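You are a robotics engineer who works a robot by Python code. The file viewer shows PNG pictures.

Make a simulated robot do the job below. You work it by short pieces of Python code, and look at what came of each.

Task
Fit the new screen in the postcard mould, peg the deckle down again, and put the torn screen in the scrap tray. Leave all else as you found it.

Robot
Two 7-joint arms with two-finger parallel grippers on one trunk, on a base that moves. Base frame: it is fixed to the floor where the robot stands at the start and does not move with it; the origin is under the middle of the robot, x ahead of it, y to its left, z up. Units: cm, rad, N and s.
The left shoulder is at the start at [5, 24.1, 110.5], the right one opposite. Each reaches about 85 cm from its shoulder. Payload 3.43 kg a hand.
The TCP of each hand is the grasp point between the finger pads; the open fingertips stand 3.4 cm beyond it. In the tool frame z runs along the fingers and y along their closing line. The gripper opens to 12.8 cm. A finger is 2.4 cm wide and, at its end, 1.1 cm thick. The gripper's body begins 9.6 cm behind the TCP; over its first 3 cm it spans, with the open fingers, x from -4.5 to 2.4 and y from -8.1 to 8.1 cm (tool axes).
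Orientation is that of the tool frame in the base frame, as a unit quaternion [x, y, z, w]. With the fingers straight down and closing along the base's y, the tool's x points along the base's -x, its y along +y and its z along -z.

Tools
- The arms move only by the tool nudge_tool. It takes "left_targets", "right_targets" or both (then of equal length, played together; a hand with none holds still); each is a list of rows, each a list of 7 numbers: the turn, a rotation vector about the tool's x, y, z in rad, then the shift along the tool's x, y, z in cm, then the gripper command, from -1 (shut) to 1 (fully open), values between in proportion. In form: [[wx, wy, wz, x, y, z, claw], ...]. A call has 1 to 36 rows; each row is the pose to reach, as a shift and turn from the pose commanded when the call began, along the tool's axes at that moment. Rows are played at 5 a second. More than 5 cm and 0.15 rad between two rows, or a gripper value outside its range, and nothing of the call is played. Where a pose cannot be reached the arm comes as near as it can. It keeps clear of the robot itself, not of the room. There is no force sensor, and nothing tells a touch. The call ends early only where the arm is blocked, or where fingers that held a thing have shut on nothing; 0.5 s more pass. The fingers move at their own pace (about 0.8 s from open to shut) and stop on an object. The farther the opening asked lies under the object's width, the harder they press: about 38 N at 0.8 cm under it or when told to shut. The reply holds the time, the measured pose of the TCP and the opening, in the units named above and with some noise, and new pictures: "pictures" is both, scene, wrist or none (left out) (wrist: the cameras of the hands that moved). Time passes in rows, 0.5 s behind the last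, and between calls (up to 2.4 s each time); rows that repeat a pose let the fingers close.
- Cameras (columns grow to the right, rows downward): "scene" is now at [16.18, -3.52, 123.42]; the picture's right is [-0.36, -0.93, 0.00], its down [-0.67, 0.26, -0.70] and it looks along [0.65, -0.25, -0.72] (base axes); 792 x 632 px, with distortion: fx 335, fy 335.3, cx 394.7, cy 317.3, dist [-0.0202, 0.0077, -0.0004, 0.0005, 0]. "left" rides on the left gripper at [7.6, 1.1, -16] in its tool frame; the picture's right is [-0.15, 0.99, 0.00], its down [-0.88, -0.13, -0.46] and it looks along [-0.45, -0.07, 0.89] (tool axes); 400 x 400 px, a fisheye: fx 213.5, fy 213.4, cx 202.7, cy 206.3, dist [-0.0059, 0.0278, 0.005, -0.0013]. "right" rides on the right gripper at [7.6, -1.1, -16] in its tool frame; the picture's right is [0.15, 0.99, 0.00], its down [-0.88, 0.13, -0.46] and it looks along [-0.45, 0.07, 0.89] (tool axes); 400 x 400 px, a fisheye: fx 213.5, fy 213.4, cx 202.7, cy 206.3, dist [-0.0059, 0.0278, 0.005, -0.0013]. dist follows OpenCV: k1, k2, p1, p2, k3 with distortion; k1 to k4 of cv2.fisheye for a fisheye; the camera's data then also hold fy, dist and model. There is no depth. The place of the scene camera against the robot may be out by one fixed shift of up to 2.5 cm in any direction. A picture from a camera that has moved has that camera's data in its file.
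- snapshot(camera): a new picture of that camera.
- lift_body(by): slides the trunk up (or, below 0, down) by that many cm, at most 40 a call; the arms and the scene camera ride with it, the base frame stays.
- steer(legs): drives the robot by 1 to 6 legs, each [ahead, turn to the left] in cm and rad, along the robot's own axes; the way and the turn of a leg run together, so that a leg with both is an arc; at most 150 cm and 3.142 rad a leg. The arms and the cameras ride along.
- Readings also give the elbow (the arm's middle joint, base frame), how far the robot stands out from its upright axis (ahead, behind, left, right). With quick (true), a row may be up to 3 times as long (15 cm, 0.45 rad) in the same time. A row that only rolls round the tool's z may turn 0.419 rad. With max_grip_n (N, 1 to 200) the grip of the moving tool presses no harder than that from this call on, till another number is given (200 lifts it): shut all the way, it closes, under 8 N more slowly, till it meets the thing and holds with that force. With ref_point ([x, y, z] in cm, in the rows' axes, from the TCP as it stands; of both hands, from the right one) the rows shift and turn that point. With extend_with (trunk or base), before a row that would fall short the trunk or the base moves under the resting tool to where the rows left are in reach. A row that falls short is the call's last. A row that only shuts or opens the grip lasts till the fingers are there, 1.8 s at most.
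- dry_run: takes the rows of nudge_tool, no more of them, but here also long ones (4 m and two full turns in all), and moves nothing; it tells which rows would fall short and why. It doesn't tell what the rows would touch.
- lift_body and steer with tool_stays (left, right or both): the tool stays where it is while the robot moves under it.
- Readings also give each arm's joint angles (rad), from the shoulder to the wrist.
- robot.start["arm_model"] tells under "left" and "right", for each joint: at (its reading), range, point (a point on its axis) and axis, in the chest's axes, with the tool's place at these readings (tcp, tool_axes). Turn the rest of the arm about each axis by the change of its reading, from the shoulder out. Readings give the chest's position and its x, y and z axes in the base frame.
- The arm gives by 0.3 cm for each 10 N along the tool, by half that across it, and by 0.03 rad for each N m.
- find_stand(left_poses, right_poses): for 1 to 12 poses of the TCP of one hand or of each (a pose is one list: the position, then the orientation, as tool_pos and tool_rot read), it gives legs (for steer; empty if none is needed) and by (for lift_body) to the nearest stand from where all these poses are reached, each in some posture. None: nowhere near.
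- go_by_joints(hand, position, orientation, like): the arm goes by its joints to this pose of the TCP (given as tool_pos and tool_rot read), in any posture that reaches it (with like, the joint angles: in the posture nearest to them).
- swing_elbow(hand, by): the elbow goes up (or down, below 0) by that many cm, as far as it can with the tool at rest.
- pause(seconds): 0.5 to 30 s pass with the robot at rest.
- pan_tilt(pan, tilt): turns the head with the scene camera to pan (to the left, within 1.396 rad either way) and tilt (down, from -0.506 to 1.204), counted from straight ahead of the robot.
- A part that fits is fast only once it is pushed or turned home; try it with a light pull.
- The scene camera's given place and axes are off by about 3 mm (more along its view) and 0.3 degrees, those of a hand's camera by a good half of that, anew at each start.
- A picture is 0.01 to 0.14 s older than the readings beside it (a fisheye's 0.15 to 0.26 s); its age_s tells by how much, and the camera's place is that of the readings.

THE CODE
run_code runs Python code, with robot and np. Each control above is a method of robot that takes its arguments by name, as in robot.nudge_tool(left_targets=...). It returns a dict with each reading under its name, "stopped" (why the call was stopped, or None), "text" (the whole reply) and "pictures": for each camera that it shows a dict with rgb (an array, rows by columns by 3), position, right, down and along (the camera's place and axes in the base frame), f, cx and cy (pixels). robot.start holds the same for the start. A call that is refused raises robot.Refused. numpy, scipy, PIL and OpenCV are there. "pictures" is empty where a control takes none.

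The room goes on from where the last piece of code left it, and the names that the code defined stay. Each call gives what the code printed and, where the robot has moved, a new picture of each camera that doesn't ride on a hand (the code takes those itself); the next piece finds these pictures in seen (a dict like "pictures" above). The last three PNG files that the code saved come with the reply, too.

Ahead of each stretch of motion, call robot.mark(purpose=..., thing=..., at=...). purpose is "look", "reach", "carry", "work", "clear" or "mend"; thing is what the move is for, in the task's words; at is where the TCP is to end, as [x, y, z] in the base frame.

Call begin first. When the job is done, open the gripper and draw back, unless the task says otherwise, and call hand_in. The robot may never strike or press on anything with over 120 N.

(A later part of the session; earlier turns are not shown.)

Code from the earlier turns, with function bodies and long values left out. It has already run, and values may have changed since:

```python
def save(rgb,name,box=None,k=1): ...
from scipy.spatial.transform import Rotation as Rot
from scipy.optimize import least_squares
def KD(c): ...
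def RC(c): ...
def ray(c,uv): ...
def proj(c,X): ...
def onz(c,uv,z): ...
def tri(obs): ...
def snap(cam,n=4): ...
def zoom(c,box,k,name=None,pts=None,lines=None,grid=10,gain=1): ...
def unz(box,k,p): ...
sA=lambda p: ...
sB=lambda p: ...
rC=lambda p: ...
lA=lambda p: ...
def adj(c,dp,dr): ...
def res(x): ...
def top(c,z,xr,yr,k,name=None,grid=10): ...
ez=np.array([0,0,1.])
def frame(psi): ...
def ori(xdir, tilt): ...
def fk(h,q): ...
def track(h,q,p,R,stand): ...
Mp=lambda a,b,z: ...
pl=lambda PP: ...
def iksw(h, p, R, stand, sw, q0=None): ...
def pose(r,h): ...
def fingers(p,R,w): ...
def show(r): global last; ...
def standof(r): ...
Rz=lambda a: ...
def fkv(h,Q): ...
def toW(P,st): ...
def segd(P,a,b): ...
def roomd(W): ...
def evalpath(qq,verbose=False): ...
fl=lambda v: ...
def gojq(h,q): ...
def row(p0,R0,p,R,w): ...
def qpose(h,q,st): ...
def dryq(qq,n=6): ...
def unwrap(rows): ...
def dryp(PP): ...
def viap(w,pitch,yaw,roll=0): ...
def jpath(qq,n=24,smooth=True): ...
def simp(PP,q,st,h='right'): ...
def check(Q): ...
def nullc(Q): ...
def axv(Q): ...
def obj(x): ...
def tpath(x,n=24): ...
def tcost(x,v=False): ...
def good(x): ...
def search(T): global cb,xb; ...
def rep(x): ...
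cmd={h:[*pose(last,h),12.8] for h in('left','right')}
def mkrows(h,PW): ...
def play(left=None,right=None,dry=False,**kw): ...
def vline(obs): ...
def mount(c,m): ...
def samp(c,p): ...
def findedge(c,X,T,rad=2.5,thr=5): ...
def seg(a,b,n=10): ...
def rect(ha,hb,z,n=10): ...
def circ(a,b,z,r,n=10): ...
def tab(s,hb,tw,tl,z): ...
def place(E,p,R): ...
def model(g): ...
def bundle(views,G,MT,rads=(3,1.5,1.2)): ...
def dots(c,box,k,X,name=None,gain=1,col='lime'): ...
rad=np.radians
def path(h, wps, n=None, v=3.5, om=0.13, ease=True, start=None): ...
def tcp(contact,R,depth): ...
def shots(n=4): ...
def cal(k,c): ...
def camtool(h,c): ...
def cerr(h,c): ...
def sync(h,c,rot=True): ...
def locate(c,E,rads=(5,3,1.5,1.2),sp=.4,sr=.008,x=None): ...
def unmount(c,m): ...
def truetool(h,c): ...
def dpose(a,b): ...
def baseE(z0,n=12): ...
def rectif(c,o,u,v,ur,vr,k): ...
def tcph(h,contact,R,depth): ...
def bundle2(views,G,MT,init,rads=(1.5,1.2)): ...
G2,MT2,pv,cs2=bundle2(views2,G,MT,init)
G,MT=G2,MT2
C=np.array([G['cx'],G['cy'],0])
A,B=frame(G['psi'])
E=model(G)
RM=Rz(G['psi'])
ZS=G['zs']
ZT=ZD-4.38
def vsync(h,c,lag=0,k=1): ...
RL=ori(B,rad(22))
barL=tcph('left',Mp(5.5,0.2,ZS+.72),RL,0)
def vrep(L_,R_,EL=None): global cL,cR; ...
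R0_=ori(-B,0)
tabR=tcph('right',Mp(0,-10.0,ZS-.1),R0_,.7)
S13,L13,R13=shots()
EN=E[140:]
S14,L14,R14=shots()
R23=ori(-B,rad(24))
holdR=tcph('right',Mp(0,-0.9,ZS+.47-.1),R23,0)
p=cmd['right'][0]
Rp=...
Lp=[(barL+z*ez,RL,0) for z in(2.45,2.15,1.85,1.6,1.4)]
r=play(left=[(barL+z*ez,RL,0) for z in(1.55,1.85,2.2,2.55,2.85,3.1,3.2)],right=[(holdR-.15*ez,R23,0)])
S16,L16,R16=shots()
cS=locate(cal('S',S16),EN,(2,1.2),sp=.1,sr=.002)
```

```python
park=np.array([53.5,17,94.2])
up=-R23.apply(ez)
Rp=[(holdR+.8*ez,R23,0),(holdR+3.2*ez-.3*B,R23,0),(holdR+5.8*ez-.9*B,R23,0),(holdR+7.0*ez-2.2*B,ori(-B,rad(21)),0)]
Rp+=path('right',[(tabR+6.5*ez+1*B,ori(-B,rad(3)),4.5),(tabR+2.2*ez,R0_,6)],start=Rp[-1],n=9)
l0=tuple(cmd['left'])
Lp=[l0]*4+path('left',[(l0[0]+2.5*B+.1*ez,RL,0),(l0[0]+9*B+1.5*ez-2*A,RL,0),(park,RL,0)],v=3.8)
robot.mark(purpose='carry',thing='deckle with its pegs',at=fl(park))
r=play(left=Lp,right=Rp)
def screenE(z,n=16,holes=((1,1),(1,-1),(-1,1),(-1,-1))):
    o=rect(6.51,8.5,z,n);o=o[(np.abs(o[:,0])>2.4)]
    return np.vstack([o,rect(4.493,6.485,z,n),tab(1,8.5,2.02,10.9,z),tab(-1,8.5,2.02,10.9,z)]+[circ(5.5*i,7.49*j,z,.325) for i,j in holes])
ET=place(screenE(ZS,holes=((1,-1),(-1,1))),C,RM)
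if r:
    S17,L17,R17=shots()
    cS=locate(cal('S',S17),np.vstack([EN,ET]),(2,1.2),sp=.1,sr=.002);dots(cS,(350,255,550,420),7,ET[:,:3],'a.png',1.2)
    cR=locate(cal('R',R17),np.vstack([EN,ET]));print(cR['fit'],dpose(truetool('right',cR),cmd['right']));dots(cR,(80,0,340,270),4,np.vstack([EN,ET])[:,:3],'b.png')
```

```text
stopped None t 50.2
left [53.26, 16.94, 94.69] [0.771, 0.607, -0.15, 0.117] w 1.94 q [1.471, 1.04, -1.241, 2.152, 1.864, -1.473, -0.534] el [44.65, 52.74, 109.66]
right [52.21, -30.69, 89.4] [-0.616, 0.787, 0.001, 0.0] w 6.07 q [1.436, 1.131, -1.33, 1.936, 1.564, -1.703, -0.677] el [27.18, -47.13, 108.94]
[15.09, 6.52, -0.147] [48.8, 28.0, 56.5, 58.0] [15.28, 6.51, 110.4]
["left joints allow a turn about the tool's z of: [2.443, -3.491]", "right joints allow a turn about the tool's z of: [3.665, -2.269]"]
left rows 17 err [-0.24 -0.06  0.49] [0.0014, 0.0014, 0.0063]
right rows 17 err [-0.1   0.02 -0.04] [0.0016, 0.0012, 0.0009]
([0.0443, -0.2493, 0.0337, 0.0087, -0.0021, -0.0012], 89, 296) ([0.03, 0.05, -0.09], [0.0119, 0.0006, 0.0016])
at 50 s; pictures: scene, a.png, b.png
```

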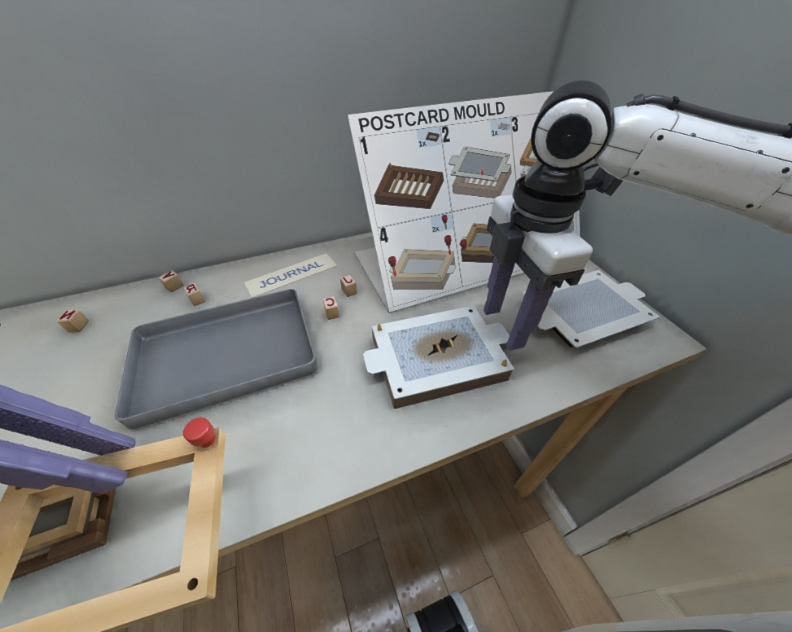

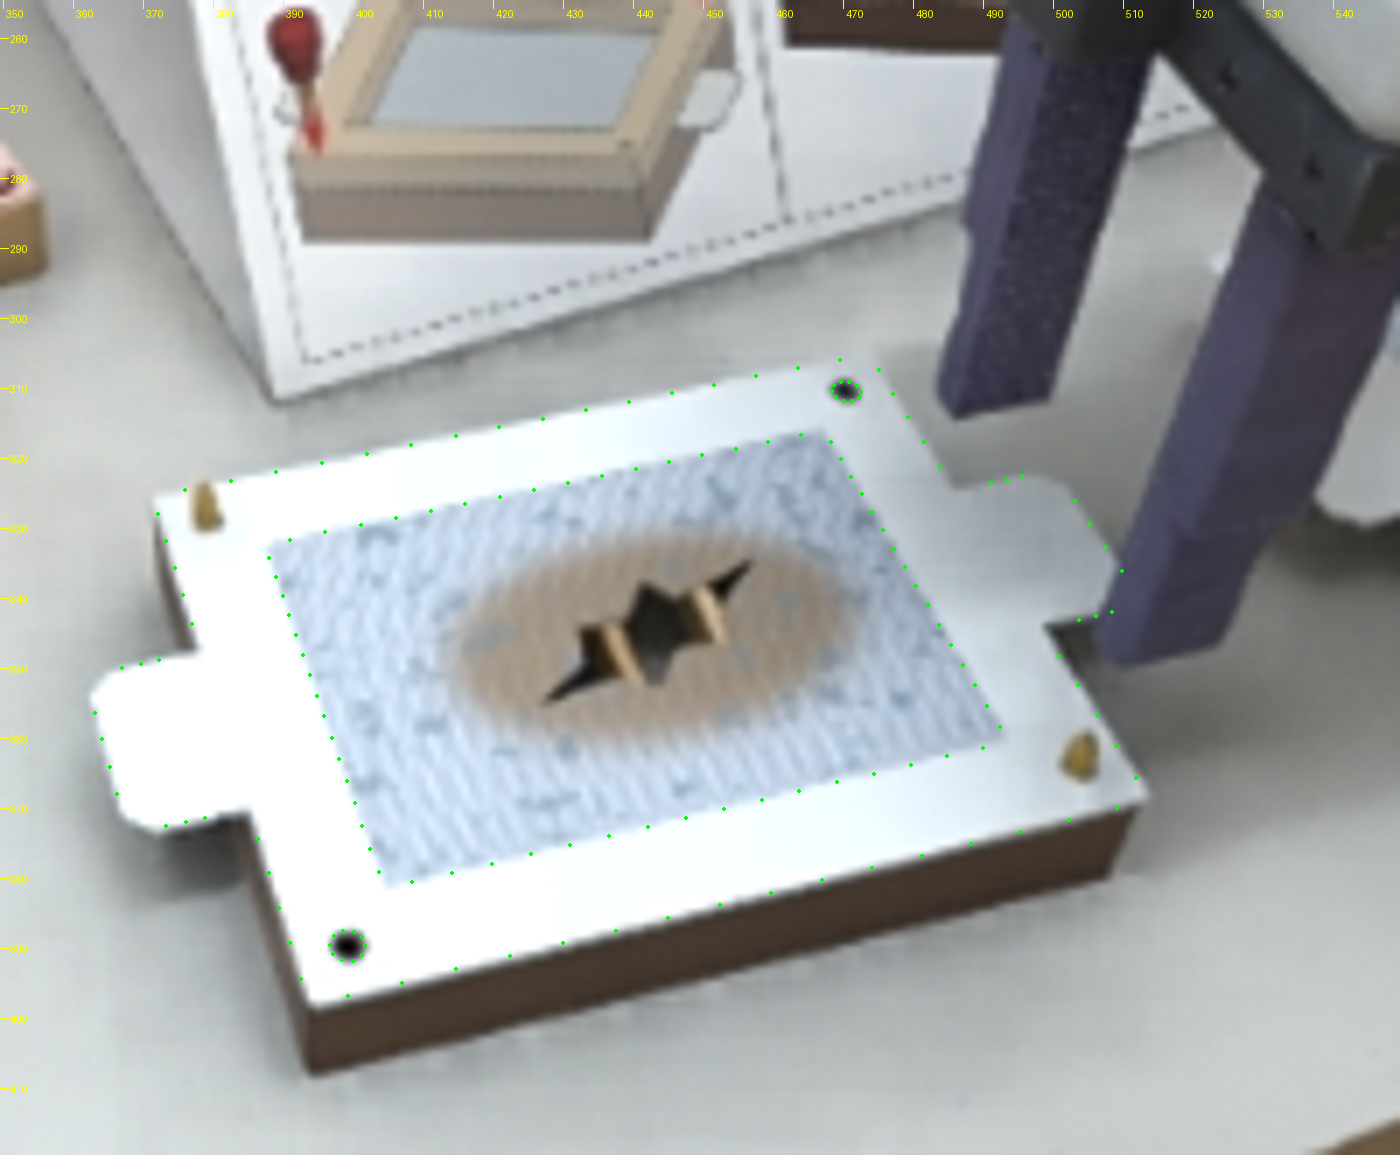

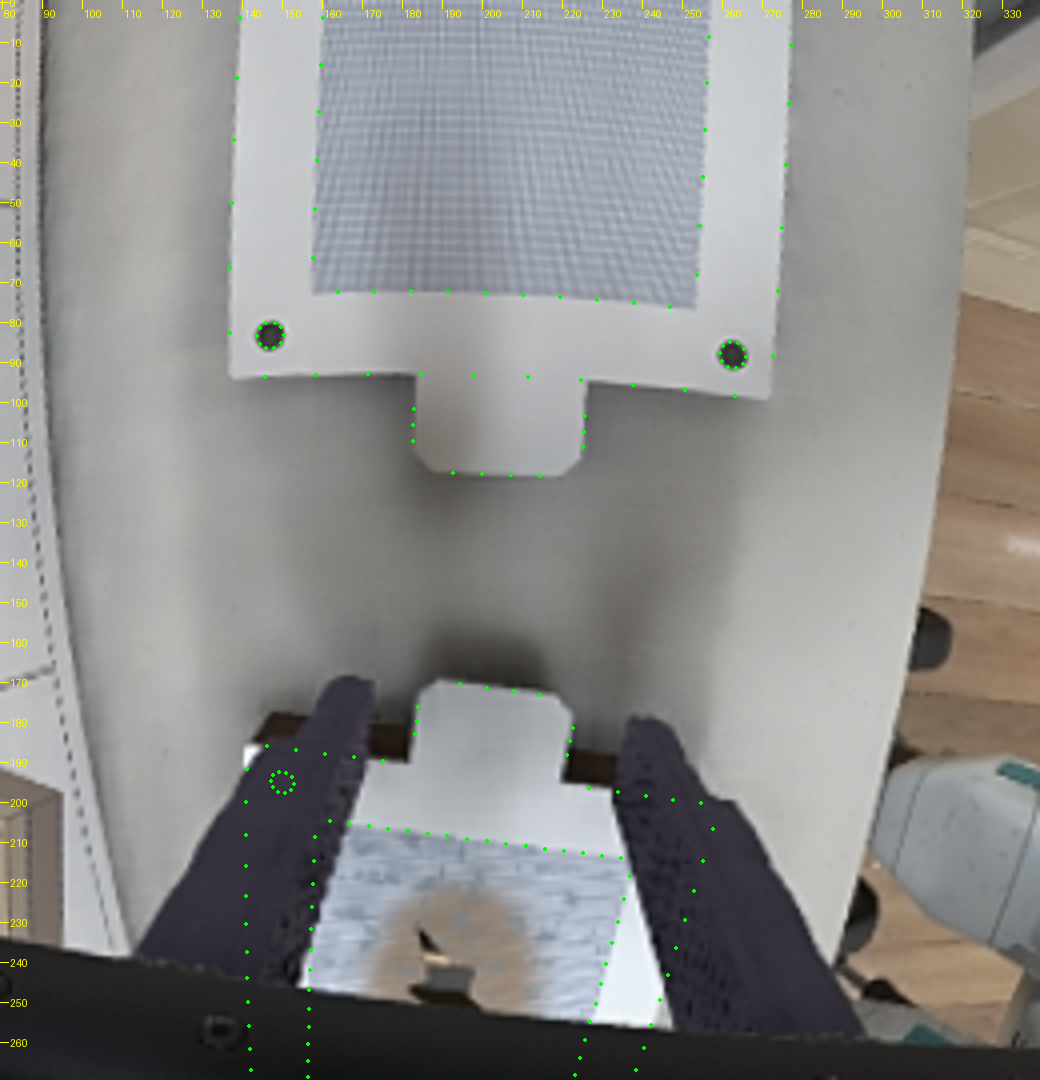

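```python
def fitgen(cams,fn,x0,sig,rads=(4,2,1.2)):
    x=np.array(x0,float)
    for rd in rads:
        E_=fn(x);ms=[findedge(c,E_[:,:3],E_[:,3:],rd) for c in cams];sc=max(.3,rd/4)
        def f(y):
            E_=fn(y);r=[]
            for c,(q,n,ok) in zip(cams,ms):
                e=((proj(c,E_[ok,:3])-q[ok])*n[ok]).sum(1)/sc;r.append(np.sign(e)*np.sqrt(np.log1p(e*e)))
            return np.r_[np.concatenate(r),(y-x0)/sig]
        x=least_squares(f,x,x_scale=sig).x
    return x
trf=lambda x:place(rect(x[3],x[4],x[5],12),[x[0],x[1],0],Rz(x[2]))
tc=[cs2[0],cs2[2],cs2[5],cs2[8]]
xt=fitgen(tc,trf,np.array([71.5,7.5,-.135,8.8,13,84.5]),np.array([1,1,.05,1,1,1]),(8,4,2,1.2));print(xt)
dots(cs2[2],(100,270,360,440),5,trf(xt)[:,:3],'b.png');dots(cs2[5],(140,130,320,250),7,trf(xt)[:,:3],'c.png',1.5)
tabR=tcph('right',Mp(0,-9.95,ZS-.1),R0_,.6)
robot.mark(purpose='reach',thing='torn screen',at=fl(tabR))
r=play(right=path('right',[(tabR,R0_,5.2)],n=5)+[(tabR,R0_,0)])
R18=snap('right')
if not r['stopped'] and 3.5<r['right_width']<4.2:
    robot.mark(purpose='carry',thing='torn screen',at=fl(tabR+2.5*ez))
    r=play(right=[(tabR+z*ez,R0_,0) for z in(.15,.5,1.0,1.6,2.2,2.5)])
    S19=snap('scene');R19=snap('right');zoom(S19,(350,255,550,420),7,'a.png')
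```

```text
[70.54  6.64 -0.14  8.46 12.33 84.69]
stopped None t 52.1
left [53.25, 16.94, 94.69] [0.771, 0.607, -0.15, 0.117] w 1.94 q [1.471, 1.04, -1.241, 2.152, 1.864, -1.473, -0.534] el [44.65, 52.74, 109.66]
right [52.34, -30.86, 87.23] [-0.616, 0.787, 0.0, 0.0] w 3.88 q [1.396, 1.138, -1.346, 1.943, 1.525, -1.658, -0.681] el [26.93, -47.04, 108.5]
[15.09, 6.52, -0.147] [48.7, 28.0, 56.5, 58.0] [15.28, 6.51, 110.4]
["right joints allow a turn about the tool's z of: [3.665, -2.269]"]
right rows 6 err [ 0.01 -0.2  -0.11] [0.0, 0.0, 0.0009]
stopped None t 53.6
left [53.26, 16.93, 94.69] [0.771, 0.607, -0.15, 0.117] w 1.94 q [1.471, 1.04, -1.241, 2.152, 1.864, -1.473, -0.534] el [44.65, 52.74, 109.66]
right [52.29, -30.62, 89.75] [-0.616, 0.787, 0.0, -0.001] w 3.88 q [1.438, 1.129, -1.312, 1.937, 1.566, -1.719, -0.675] el [27.58, -46.96, 109.19]
[15.09, 6.52, -0.147] [48.7, 28.0, 56.5, 58.0] [15.28, 6.51, 110.4]
["right joints allow a turn about the tool's z of: [3.665, -2.269]"]
right rows 6 err [-0.04  0.04 -0.09] [-0.0012, 0.0016, 0.0009]
at 54 s; pictures: scene, b.png, c.png, a.png
```

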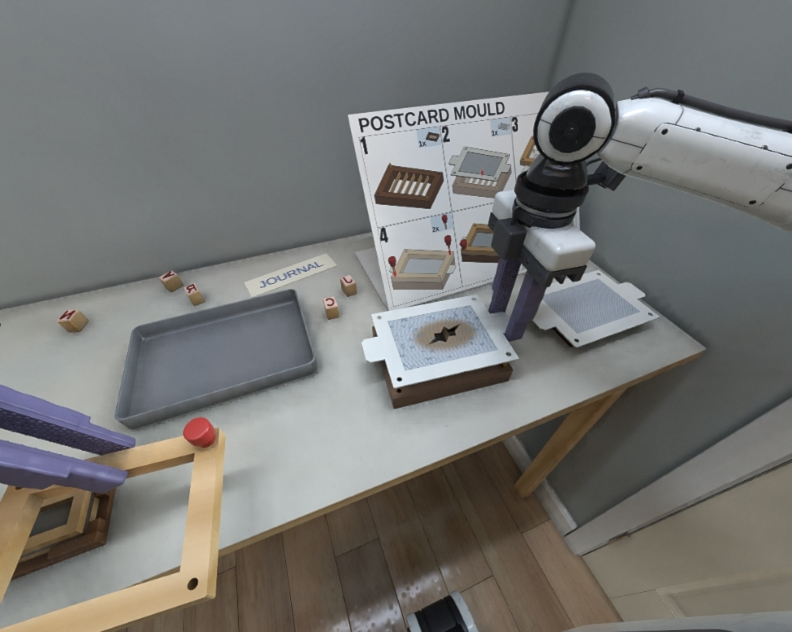

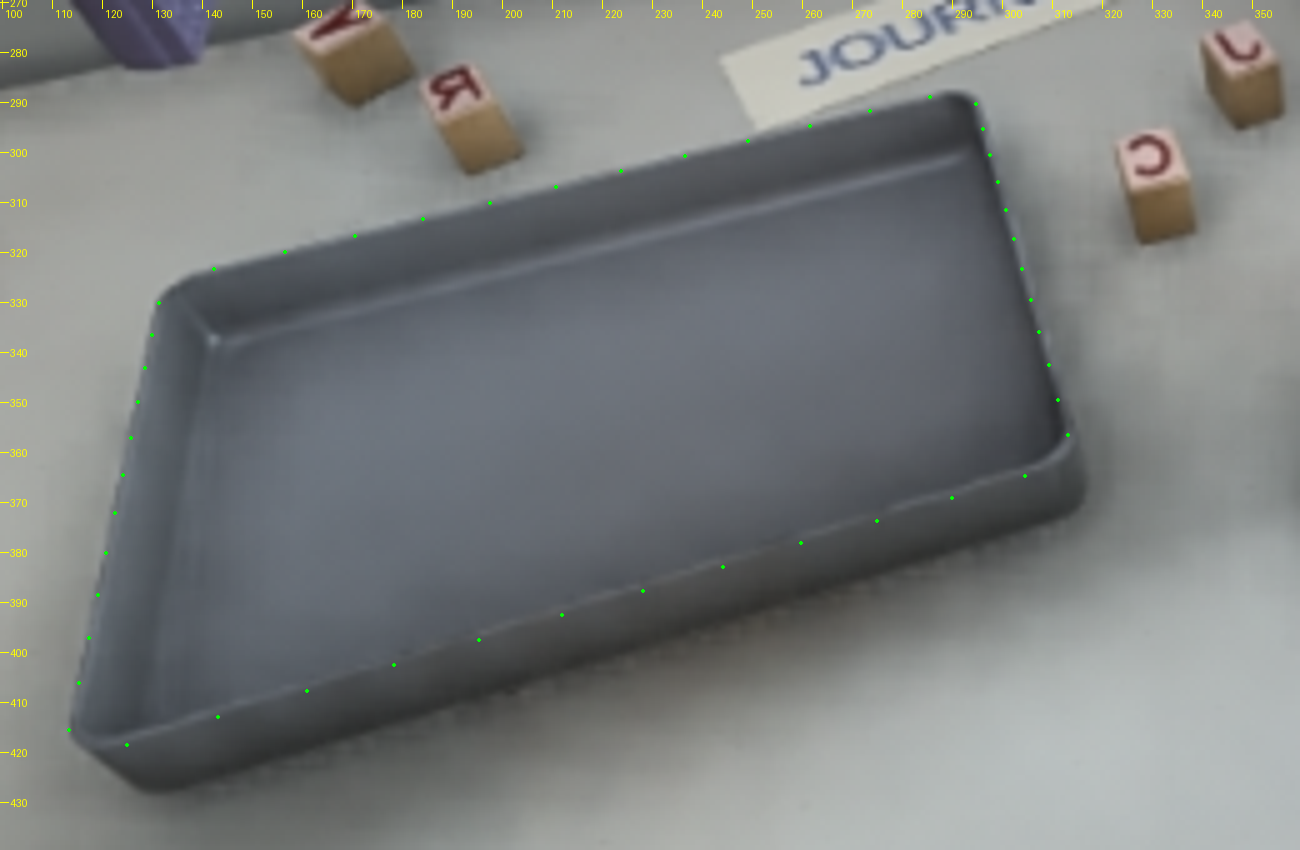

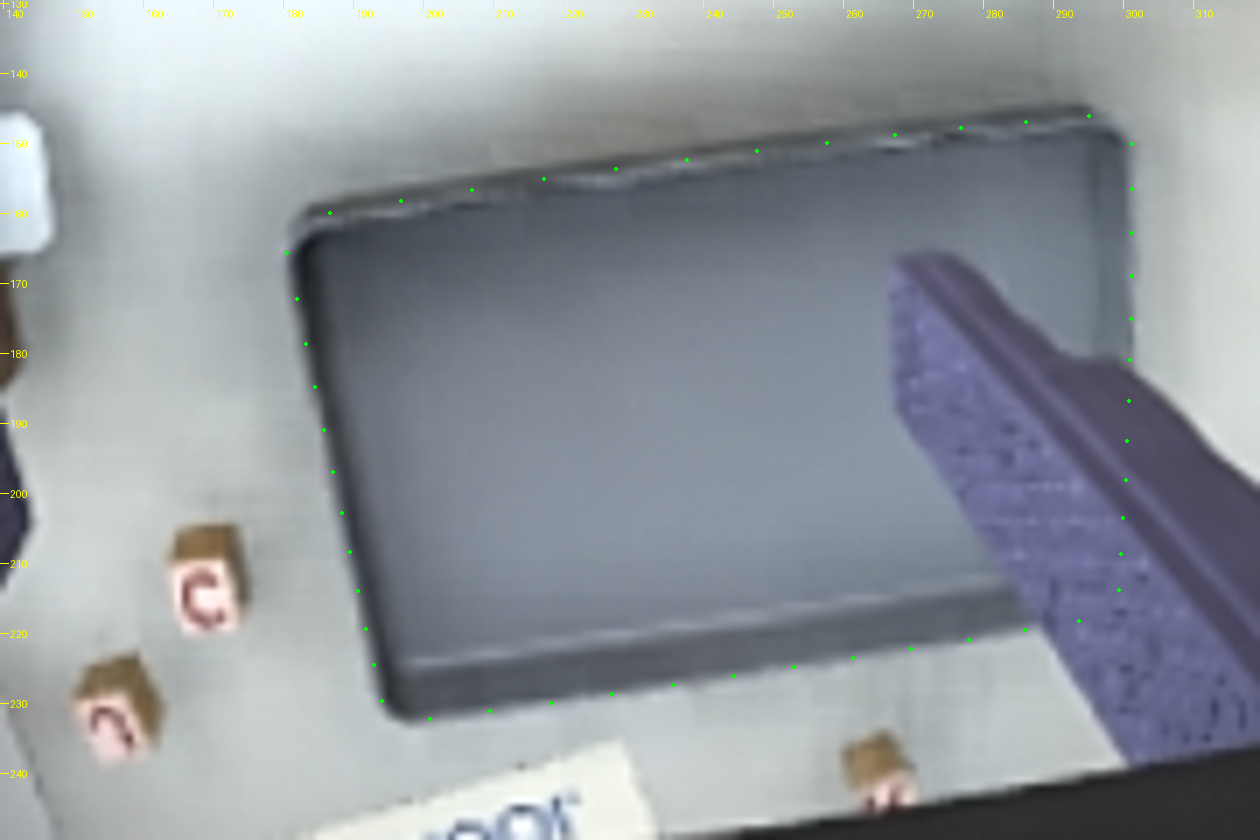

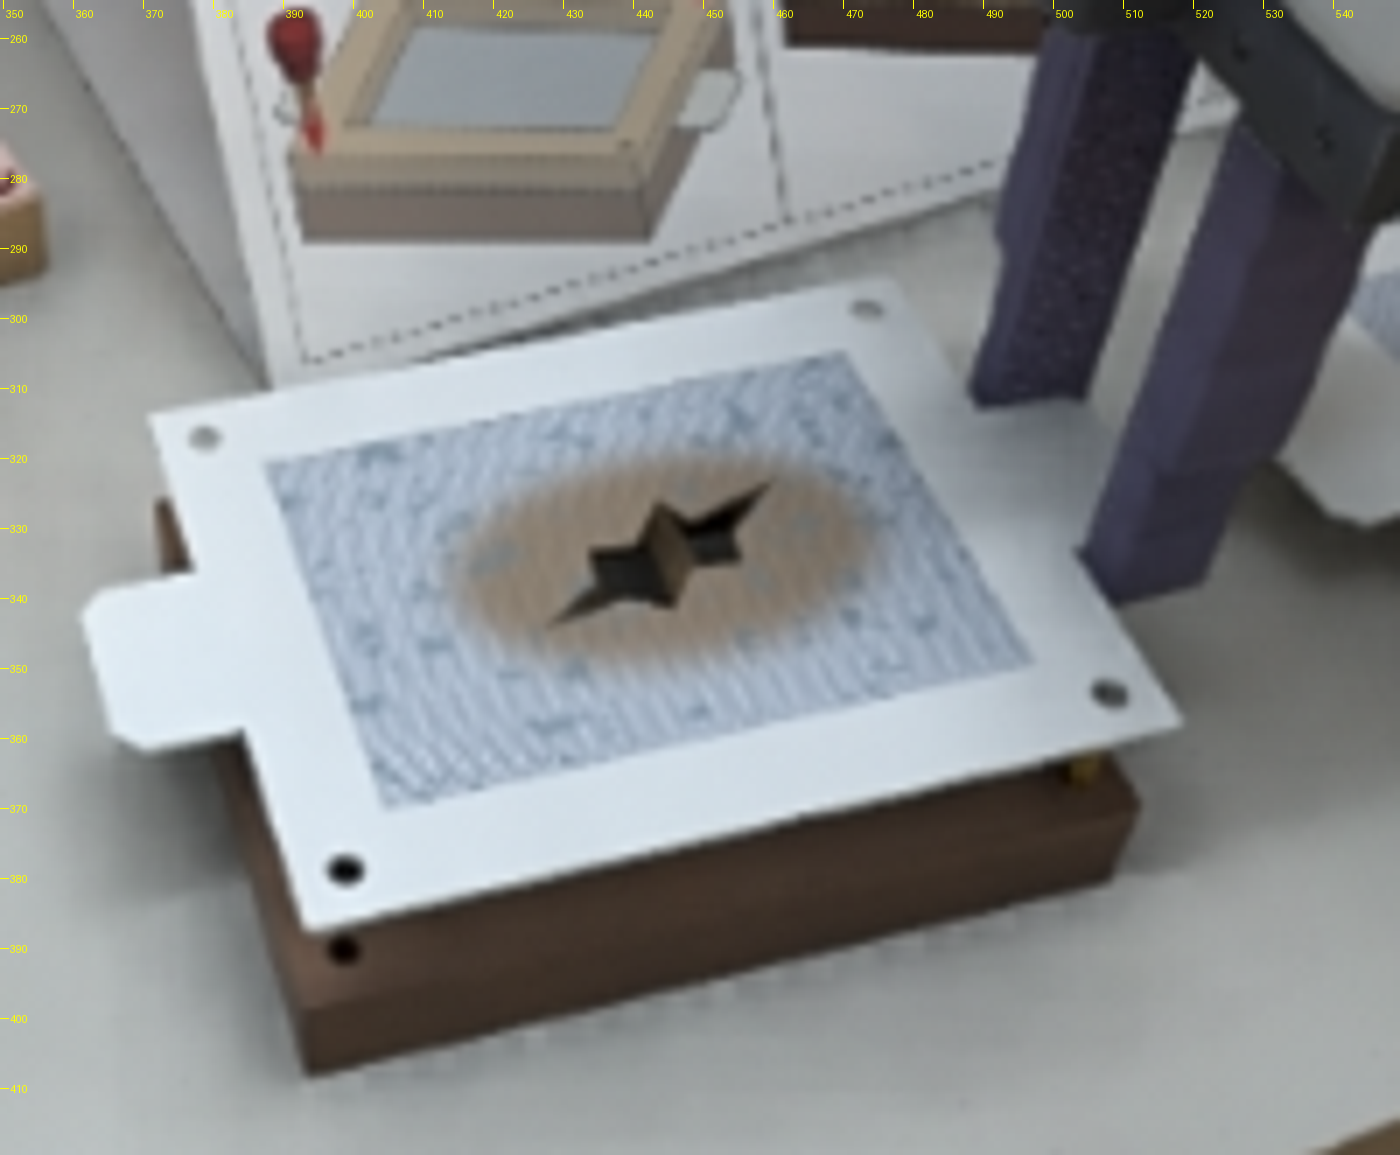

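```python
AT,BT=frame(xt[2]);CT=np.array([xt[0],xt[1],0]);RT=ori(-BT,0)
RT2=ori(-BT,rad(-1.2))
dropR=tcph('right',CT-9.8*BT+82.25*ez,RT2,0)
p=cmd['right'][0]
Rp=path('right',[(p+1.3*ez+2*B,R0_,0),(np.array([58,-16,91.6]),ori(-frame(-.19)[1],0),0),(dropR+4.6*ez,RT,0)],n=12)+[(dropR+z*ez,R,0) for z,R in((3.6,RT),(2.4,RT),(1.3,RT2),(.5,RT2),(.1,RT2),(0,RT2))]
robot.mark(purpose='carry',thing='torn screen',at=fl(dropR))
r=play(right=Rp)
if r:
    S20,L20,R20=shots();zoom(S20,(100,250,380,440),5,'a.png');zoom(R20,(50,0,400,280),4,'b.png');zoom(S20,(355,290,530,420),8,'c.png',gain=1.5)
```

```text
stopped None t 57.7
left [53.24, 16.93, 94.7] [0.771, 0.607, -0.15, 0.117] w 1.94 q [1.477, 1.038, -1.237, 2.15, 1.869, -1.478, -0.532] el [44.92, 52.74, 109.39]
right [69.0, -3.03, 85.8] [-0.659, 0.752, -0.008, -0.009] w 3.88 q [1.491, 0.08, -1.456, 1.056, 1.433, -1.646, -0.618] el [47.44, -23.21, 108.0]
[15.09, 6.52, -0.147] [61.1, 28.0, 56.4, 31.2] [15.39, 6.56, 110.31]
["right joints allow a turn about the tool's z of: [3.665, -2.269]"]
right rows 18 err [-0.22 -0.04 -0.05] [-0.0031, 0.0003, 0.0047]
at 58 s; pictures: scene, a.png, b.png, c.png
```

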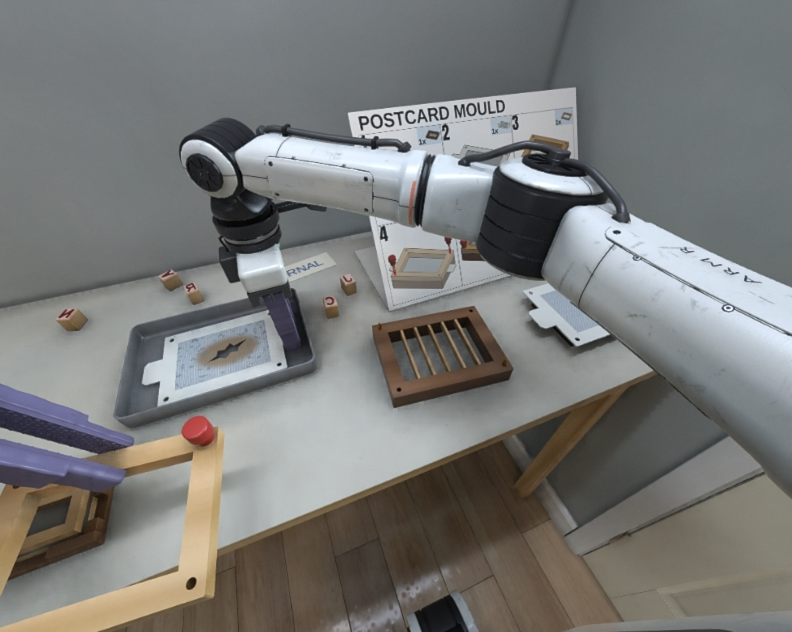

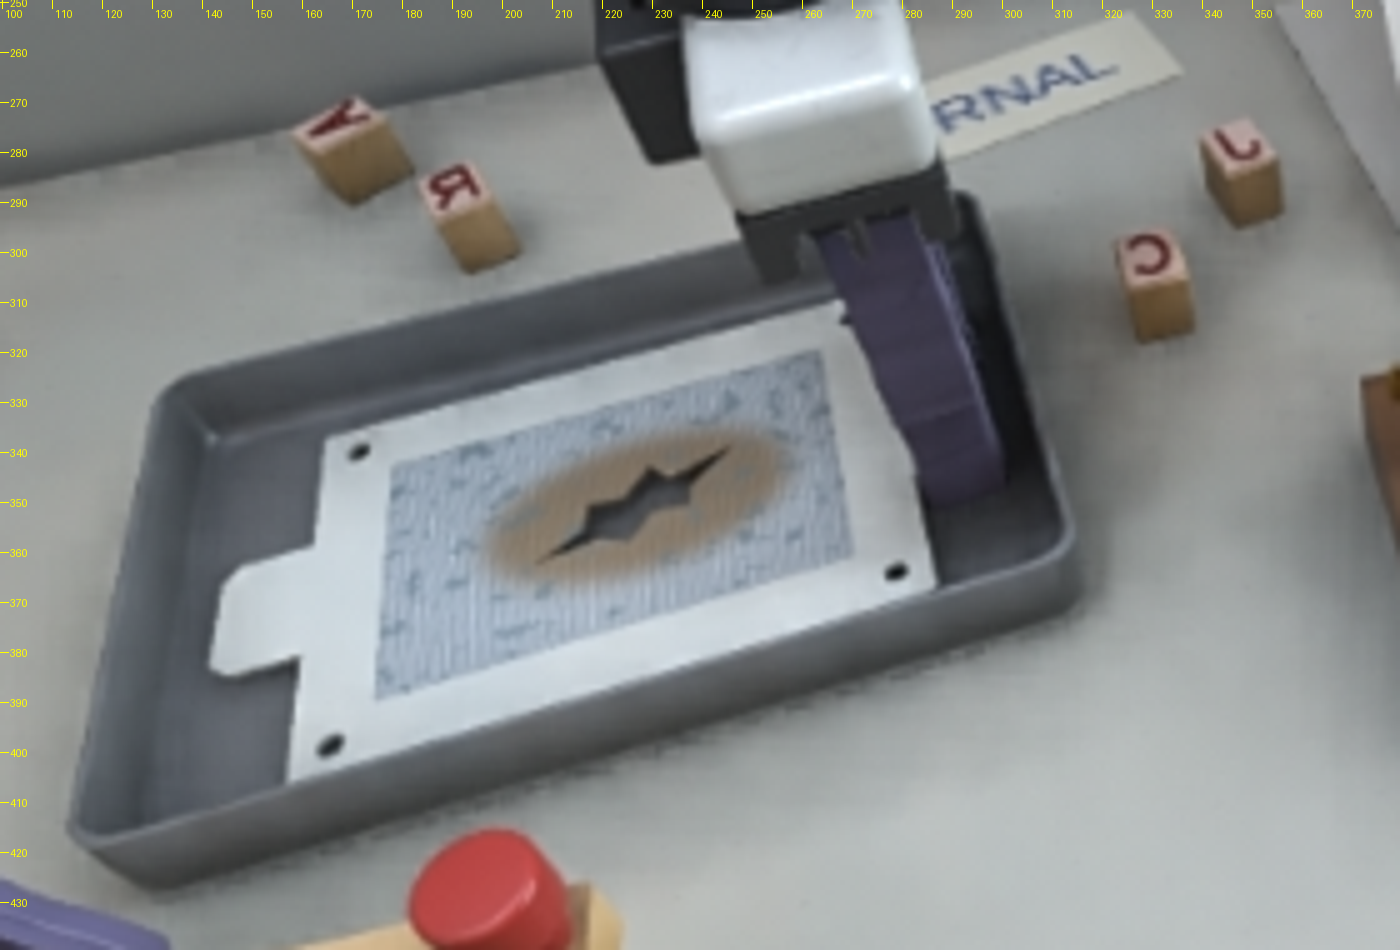

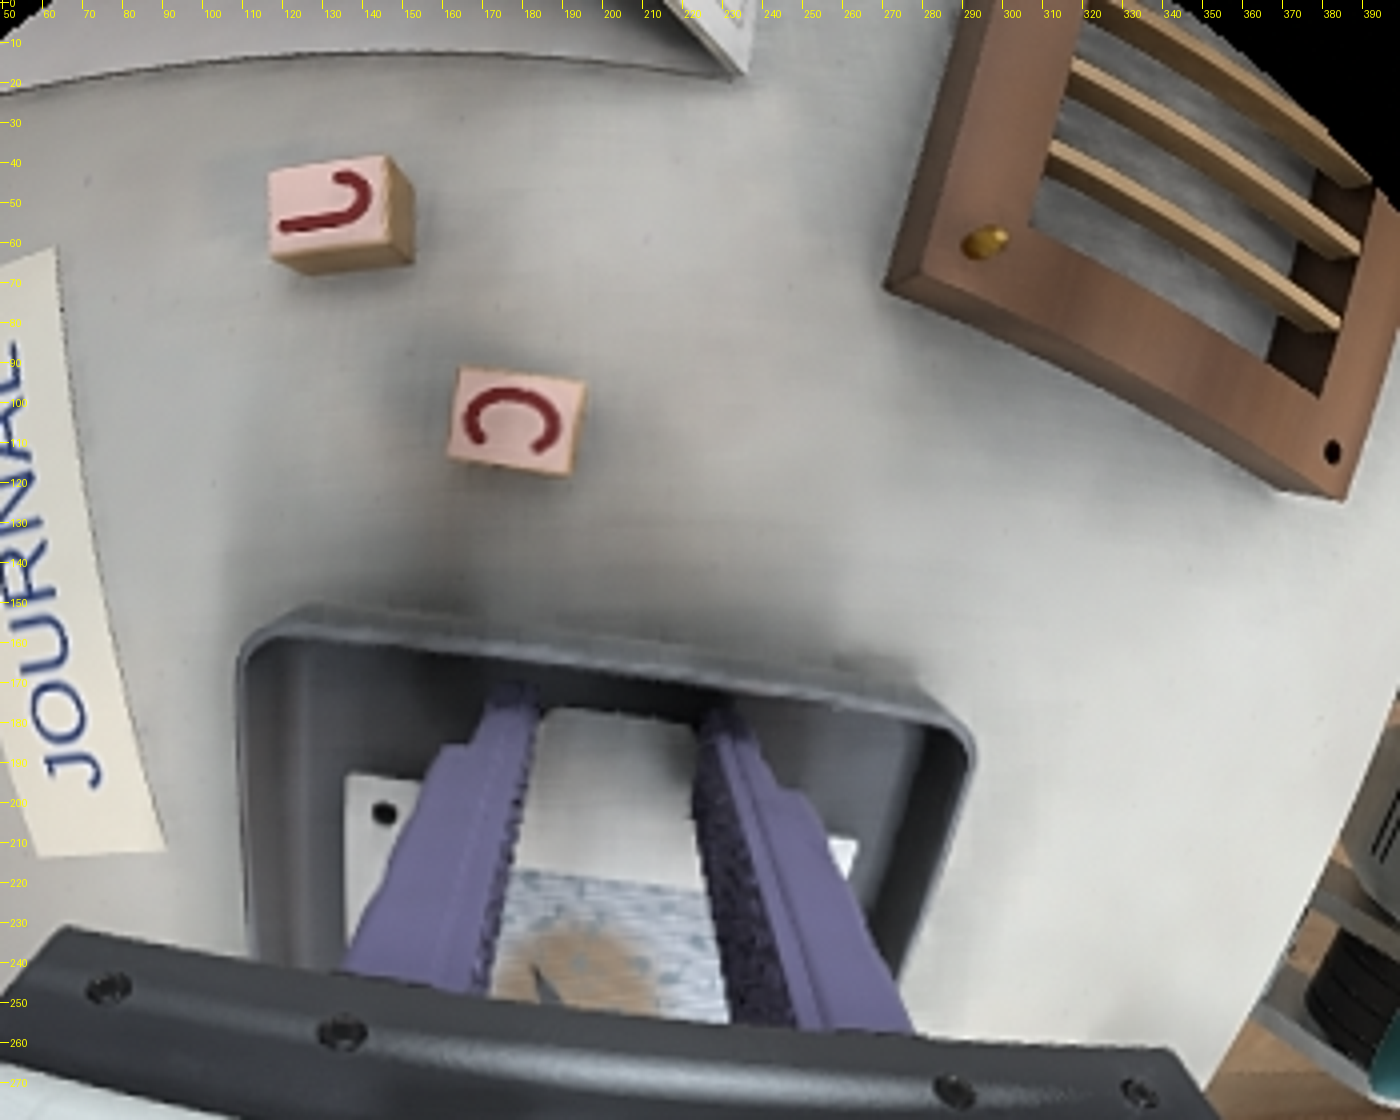

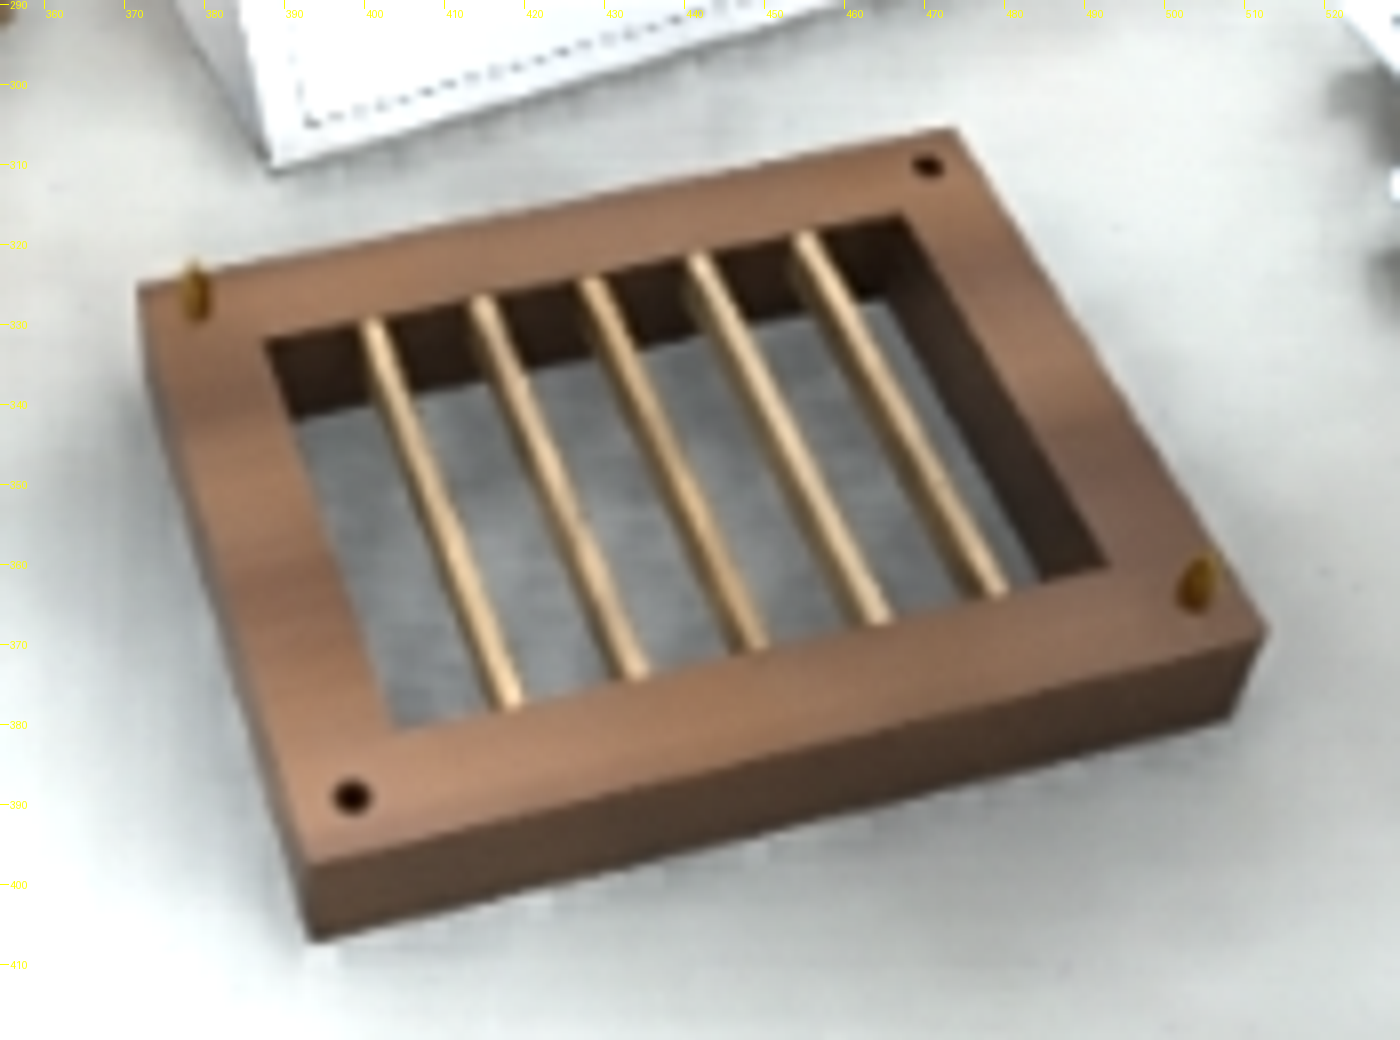

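```python
CN=np.array([G['nx'],G['ny'],0]);AN,BN=frame(G['npsi']);ZN=G['zn']
RN=ori(-BN,rad(-14));tabN=tcph('right',CN+10.1*BN+(ZN-.08)*ez,RN,.8)
robot.mark(purpose='clear',thing='torn screen',at=fl(dropR+5*ez))
r=play(right=[(dropR,RT2,5.6)]+[(dropR+z*ez,RT2,5.8) for z in(.6,2.2,4.4)])
robot.mark(purpose='reach',thing='new screen',at=fl(tabN))
Rp=path('right',[(dropR+6.5*ez+[-2,-2,0],RT2,6),(np.array([58,-18,92.5]),ori(-BN,rad(-8)),6),(tabN+5*ez+1*BN,RN,6),(tabN+2*ez,RN,6)],n=14)
r=play(right=Rp)
S21,L21,R21=shots()
ENs=place(screenE(ZN),CN,Rz(G['npsi']))
cR=locate(cal('R',R21),ENs);print(cR['fit'],dpose(truetool('right',cR),cmd['right']));dots(cR,(80,0,340,270),4,ENs[:,:3],'b.png')
zoom(S21,(100,250,380,440),4,'a.png')
```

```text
stopped None t 59.3
left [53.25, 16.93, 94.68] [0.771, 0.607, -0.15, 0.117] w 1.94 q [1.475, 1.04, -1.239, 2.152, 1.866, -1.475, -0.534] el [44.47, 52.61, 109.43]
right [69.06, -2.88, 90.06] [-0.659, 0.752, -0.008, -0.009] w 5.88 q [1.56, 0.073, -1.431, 1.049, 1.478, -1.705, -0.616] el [46.88, -22.79, 110.3]
[15.09, 6.52, -0.147] [61.1, 28.0, 56.5, 31.0] [15.18, 6.54, 110.32]
["right joints allow a turn about the tool's z of: [3.665, -2.269]"]
right rows 4 err [-0.16  0.11 -0.19] [-0.0031, 0.0003, 0.0047]
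stopped None t 62.5
left [53.26, 16.93, 94.7] [0.771, 0.607, -0.15, 0.117] w 1.94 q [1.478, 1.038, -1.237, 2.15, 1.869, -1.478, -0.532] el [44.77, 52.73, 109.5]
right [51.54, -37.34, 88.8] [-0.653, 0.747, -0.08, -0.095] w 5.88 q [1.665, 1.154, -1.639, 1.92, 1.435, -1.749, -0.834] el [27.05, -47.4, 111.57]
[15.09, 6.52, -0.147] [48.9, 28.0, 56.4, 58.0] [15.42, 6.58, 110.34]
["right joints allow a turn about the tool's z of: [3.84, -2.094]"]
right rows 14 err [-0.1  -0.18 -0.08] [-0.004, 0.0051, 0.0045]
([-0.0069, 0.2239, 0.0811, 0.0003, 0.0002, -0.0007], 157, 176) ([-0.04, 0.12, 0.06], [-0.0024, 0.0053, 0.005])
at 63 s; pictures: scene, b.png, a.png
```

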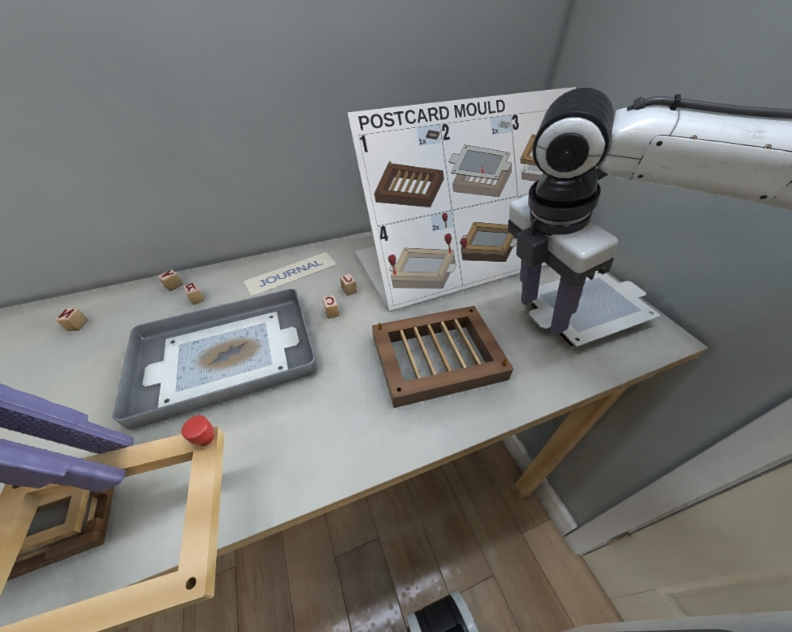

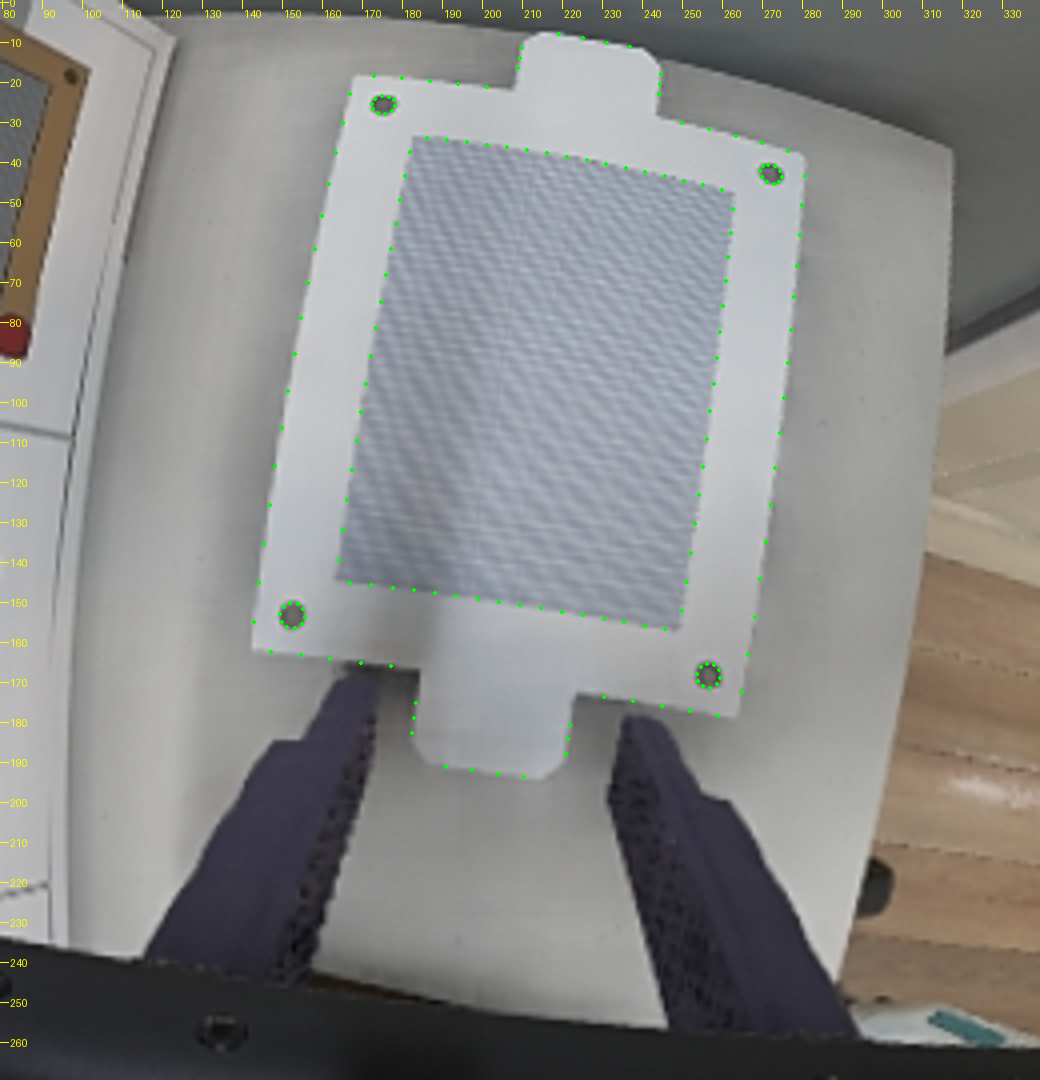

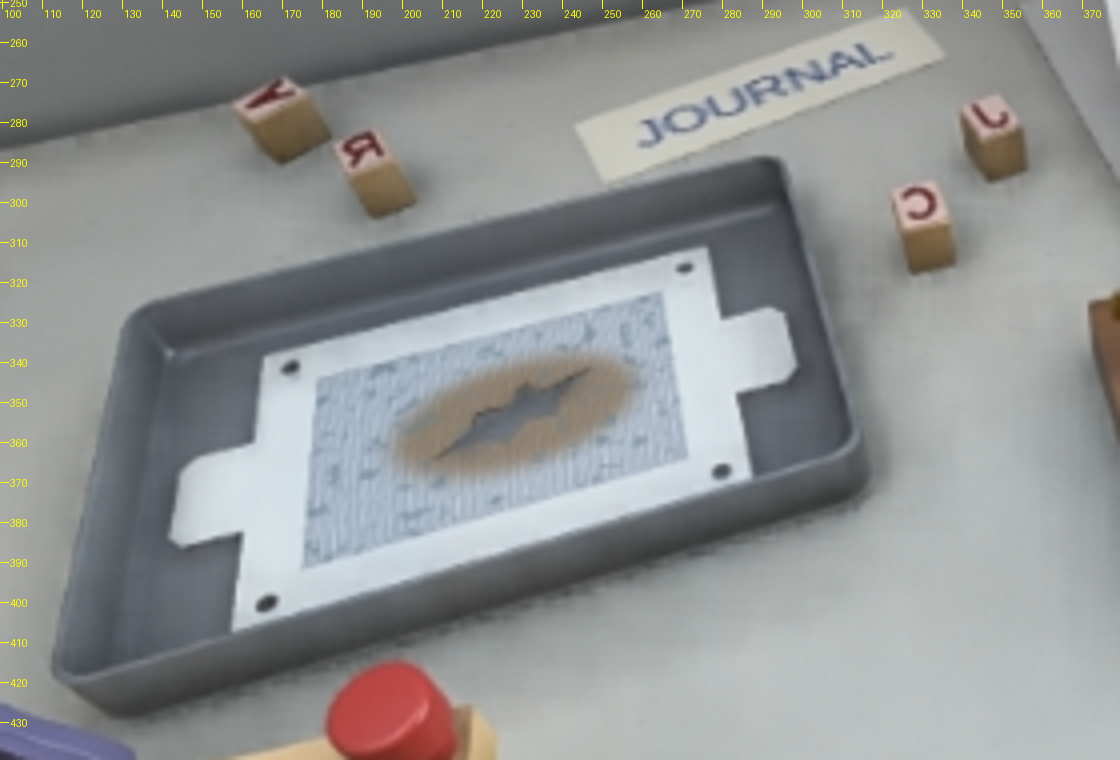

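```python
cmd['right'][0]=cmd['right'][0]+[-.05,.03,0];cmd['right'][1]=Rot.from_rotvec([-.002,.003,.004])*cmd['right'][1]
r=play(right=path('right',[(tabN,RN,5.2)],n=5)+[(tabN,RN,0)])
S22,L22,R22=shots()
def baseL(zb):
    return np.vstack([rect(6.5,8.49,zb,16),rect(4.5,6.49,zb,14),circ(5.5,-7.49,zb,.28),circ(-5.5,7.49,zb,.28),seg((-6.5,8.49,ZT),(-6.5,-8.49,ZT),16),seg((-6.5,8.49,ZT),(6.5,8.49,ZT),12)])
cS17=locate(cal('S',S17),np.vstack([ENs,ET,place(baseL(84.25)[-28:],C,RM)]),(2,1.2),sp=.1,sr=.002);print(cS17['fit'])
for zb in(84.15,84.25,84.35):
    EB=place(baseL(zb),C,RM);cS=locate(cal('S',S20),EB,(2,1.2),sp=.1,sr=.002);cR=locate(cal('R',R20),EB,(3,2,1.2),sp=.15,sr=.003);print(zb,cS['fit'],cR['fit'])
ZB=84.25;EB=place(baseL(ZB),C,RM);cS=locate(cal('S',S20),EB,(2,1.2),sp=.1,sr=.002);cR=locate(cal('R',R20),EB,(3,2,1.2),sp=.15,sr=.003)
cS20,cR20=cS,cR
pins=np.array([Mp(5.5*s,7.49*s,ZB+z) for s in(1,-1) for z in(0,.5,1,1.5)])
dots(cR,(265,35,325,85),16,np.vstack([EB[:,:3],pins]),'a.png',1.3);dots(cS,(355,290,530,420),8,np.vstack([EB[:,:3],pins]),'b.png',1.5)
c=locate(cal('R',R22),ENs);print(c['fit'],dpose(truetool('right',c),cmd['right']));dots(c,(80,0,340,270),4,ENs[:,:3],'c.png')
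```

```text
stopped None t 64.8
left [53.26, 16.94, 94.69] [0.771, 0.607, -0.15, 0.117] w 1.94 q [1.478, 1.038, -1.237, 2.15, 1.869, -1.478, -0.532] el [44.77, 52.73, 109.5]
right [51.71, -37.25, 87.04] [-0.651, 0.749, -0.079, -0.094] w 3.88 q [1.627, 1.152, -1.651, 1.916, 1.401, -1.705, -0.822] el [26.91, -47.27, 110.8]
[15.09, 6.52, -0.147] [49.0, 28.0, 56.5, 58.0] [15.42, 6.58, 110.34]
["right joints allow a turn about the tool's z of: [3.84, -2.094]"]
right rows 6 err [ 0.07 -0.09  0.16] [-0.0013, 0.0043, -0.0011]
([0.1746, 0.1698, 0.0267, -0.0014, 0.0019, 0.0002], 257, 360)
84.15 ([0.0629, 0.0154, -0.1378, -0.0013, -0.0001, 0.0043], 147, 168) ([0.0779, 0.0981, -0.207, -0.0006, 0.0002, 0.0024], 69, 168)
84.25 ([0.0299, 0.0213, -0.0208, -0.0013, -0.0003, 0.0046], 154, 168) ([0.083, 0.0771, -0.0869, 0.0011, 0.0001, 0.0022], 71, 168)
84.35 ([0.0076, 0.0264, 0.0953, -0.0009, -0.0006, 0.0042], 149, 168) ([0.083, 0.0523, 0.0337, 0.0028, -0.0002, 0.0021], 71, 168)
([-0.0293, 0.1947, 0.0117, -0.0002, 0.0016, 0.0028], 128, 176) ([0.04, 0.03, -0.02], [-0.0022, 0.0023, 0.0023])
at 65 s; pictures: scene, a.png, b.png, c.png
```

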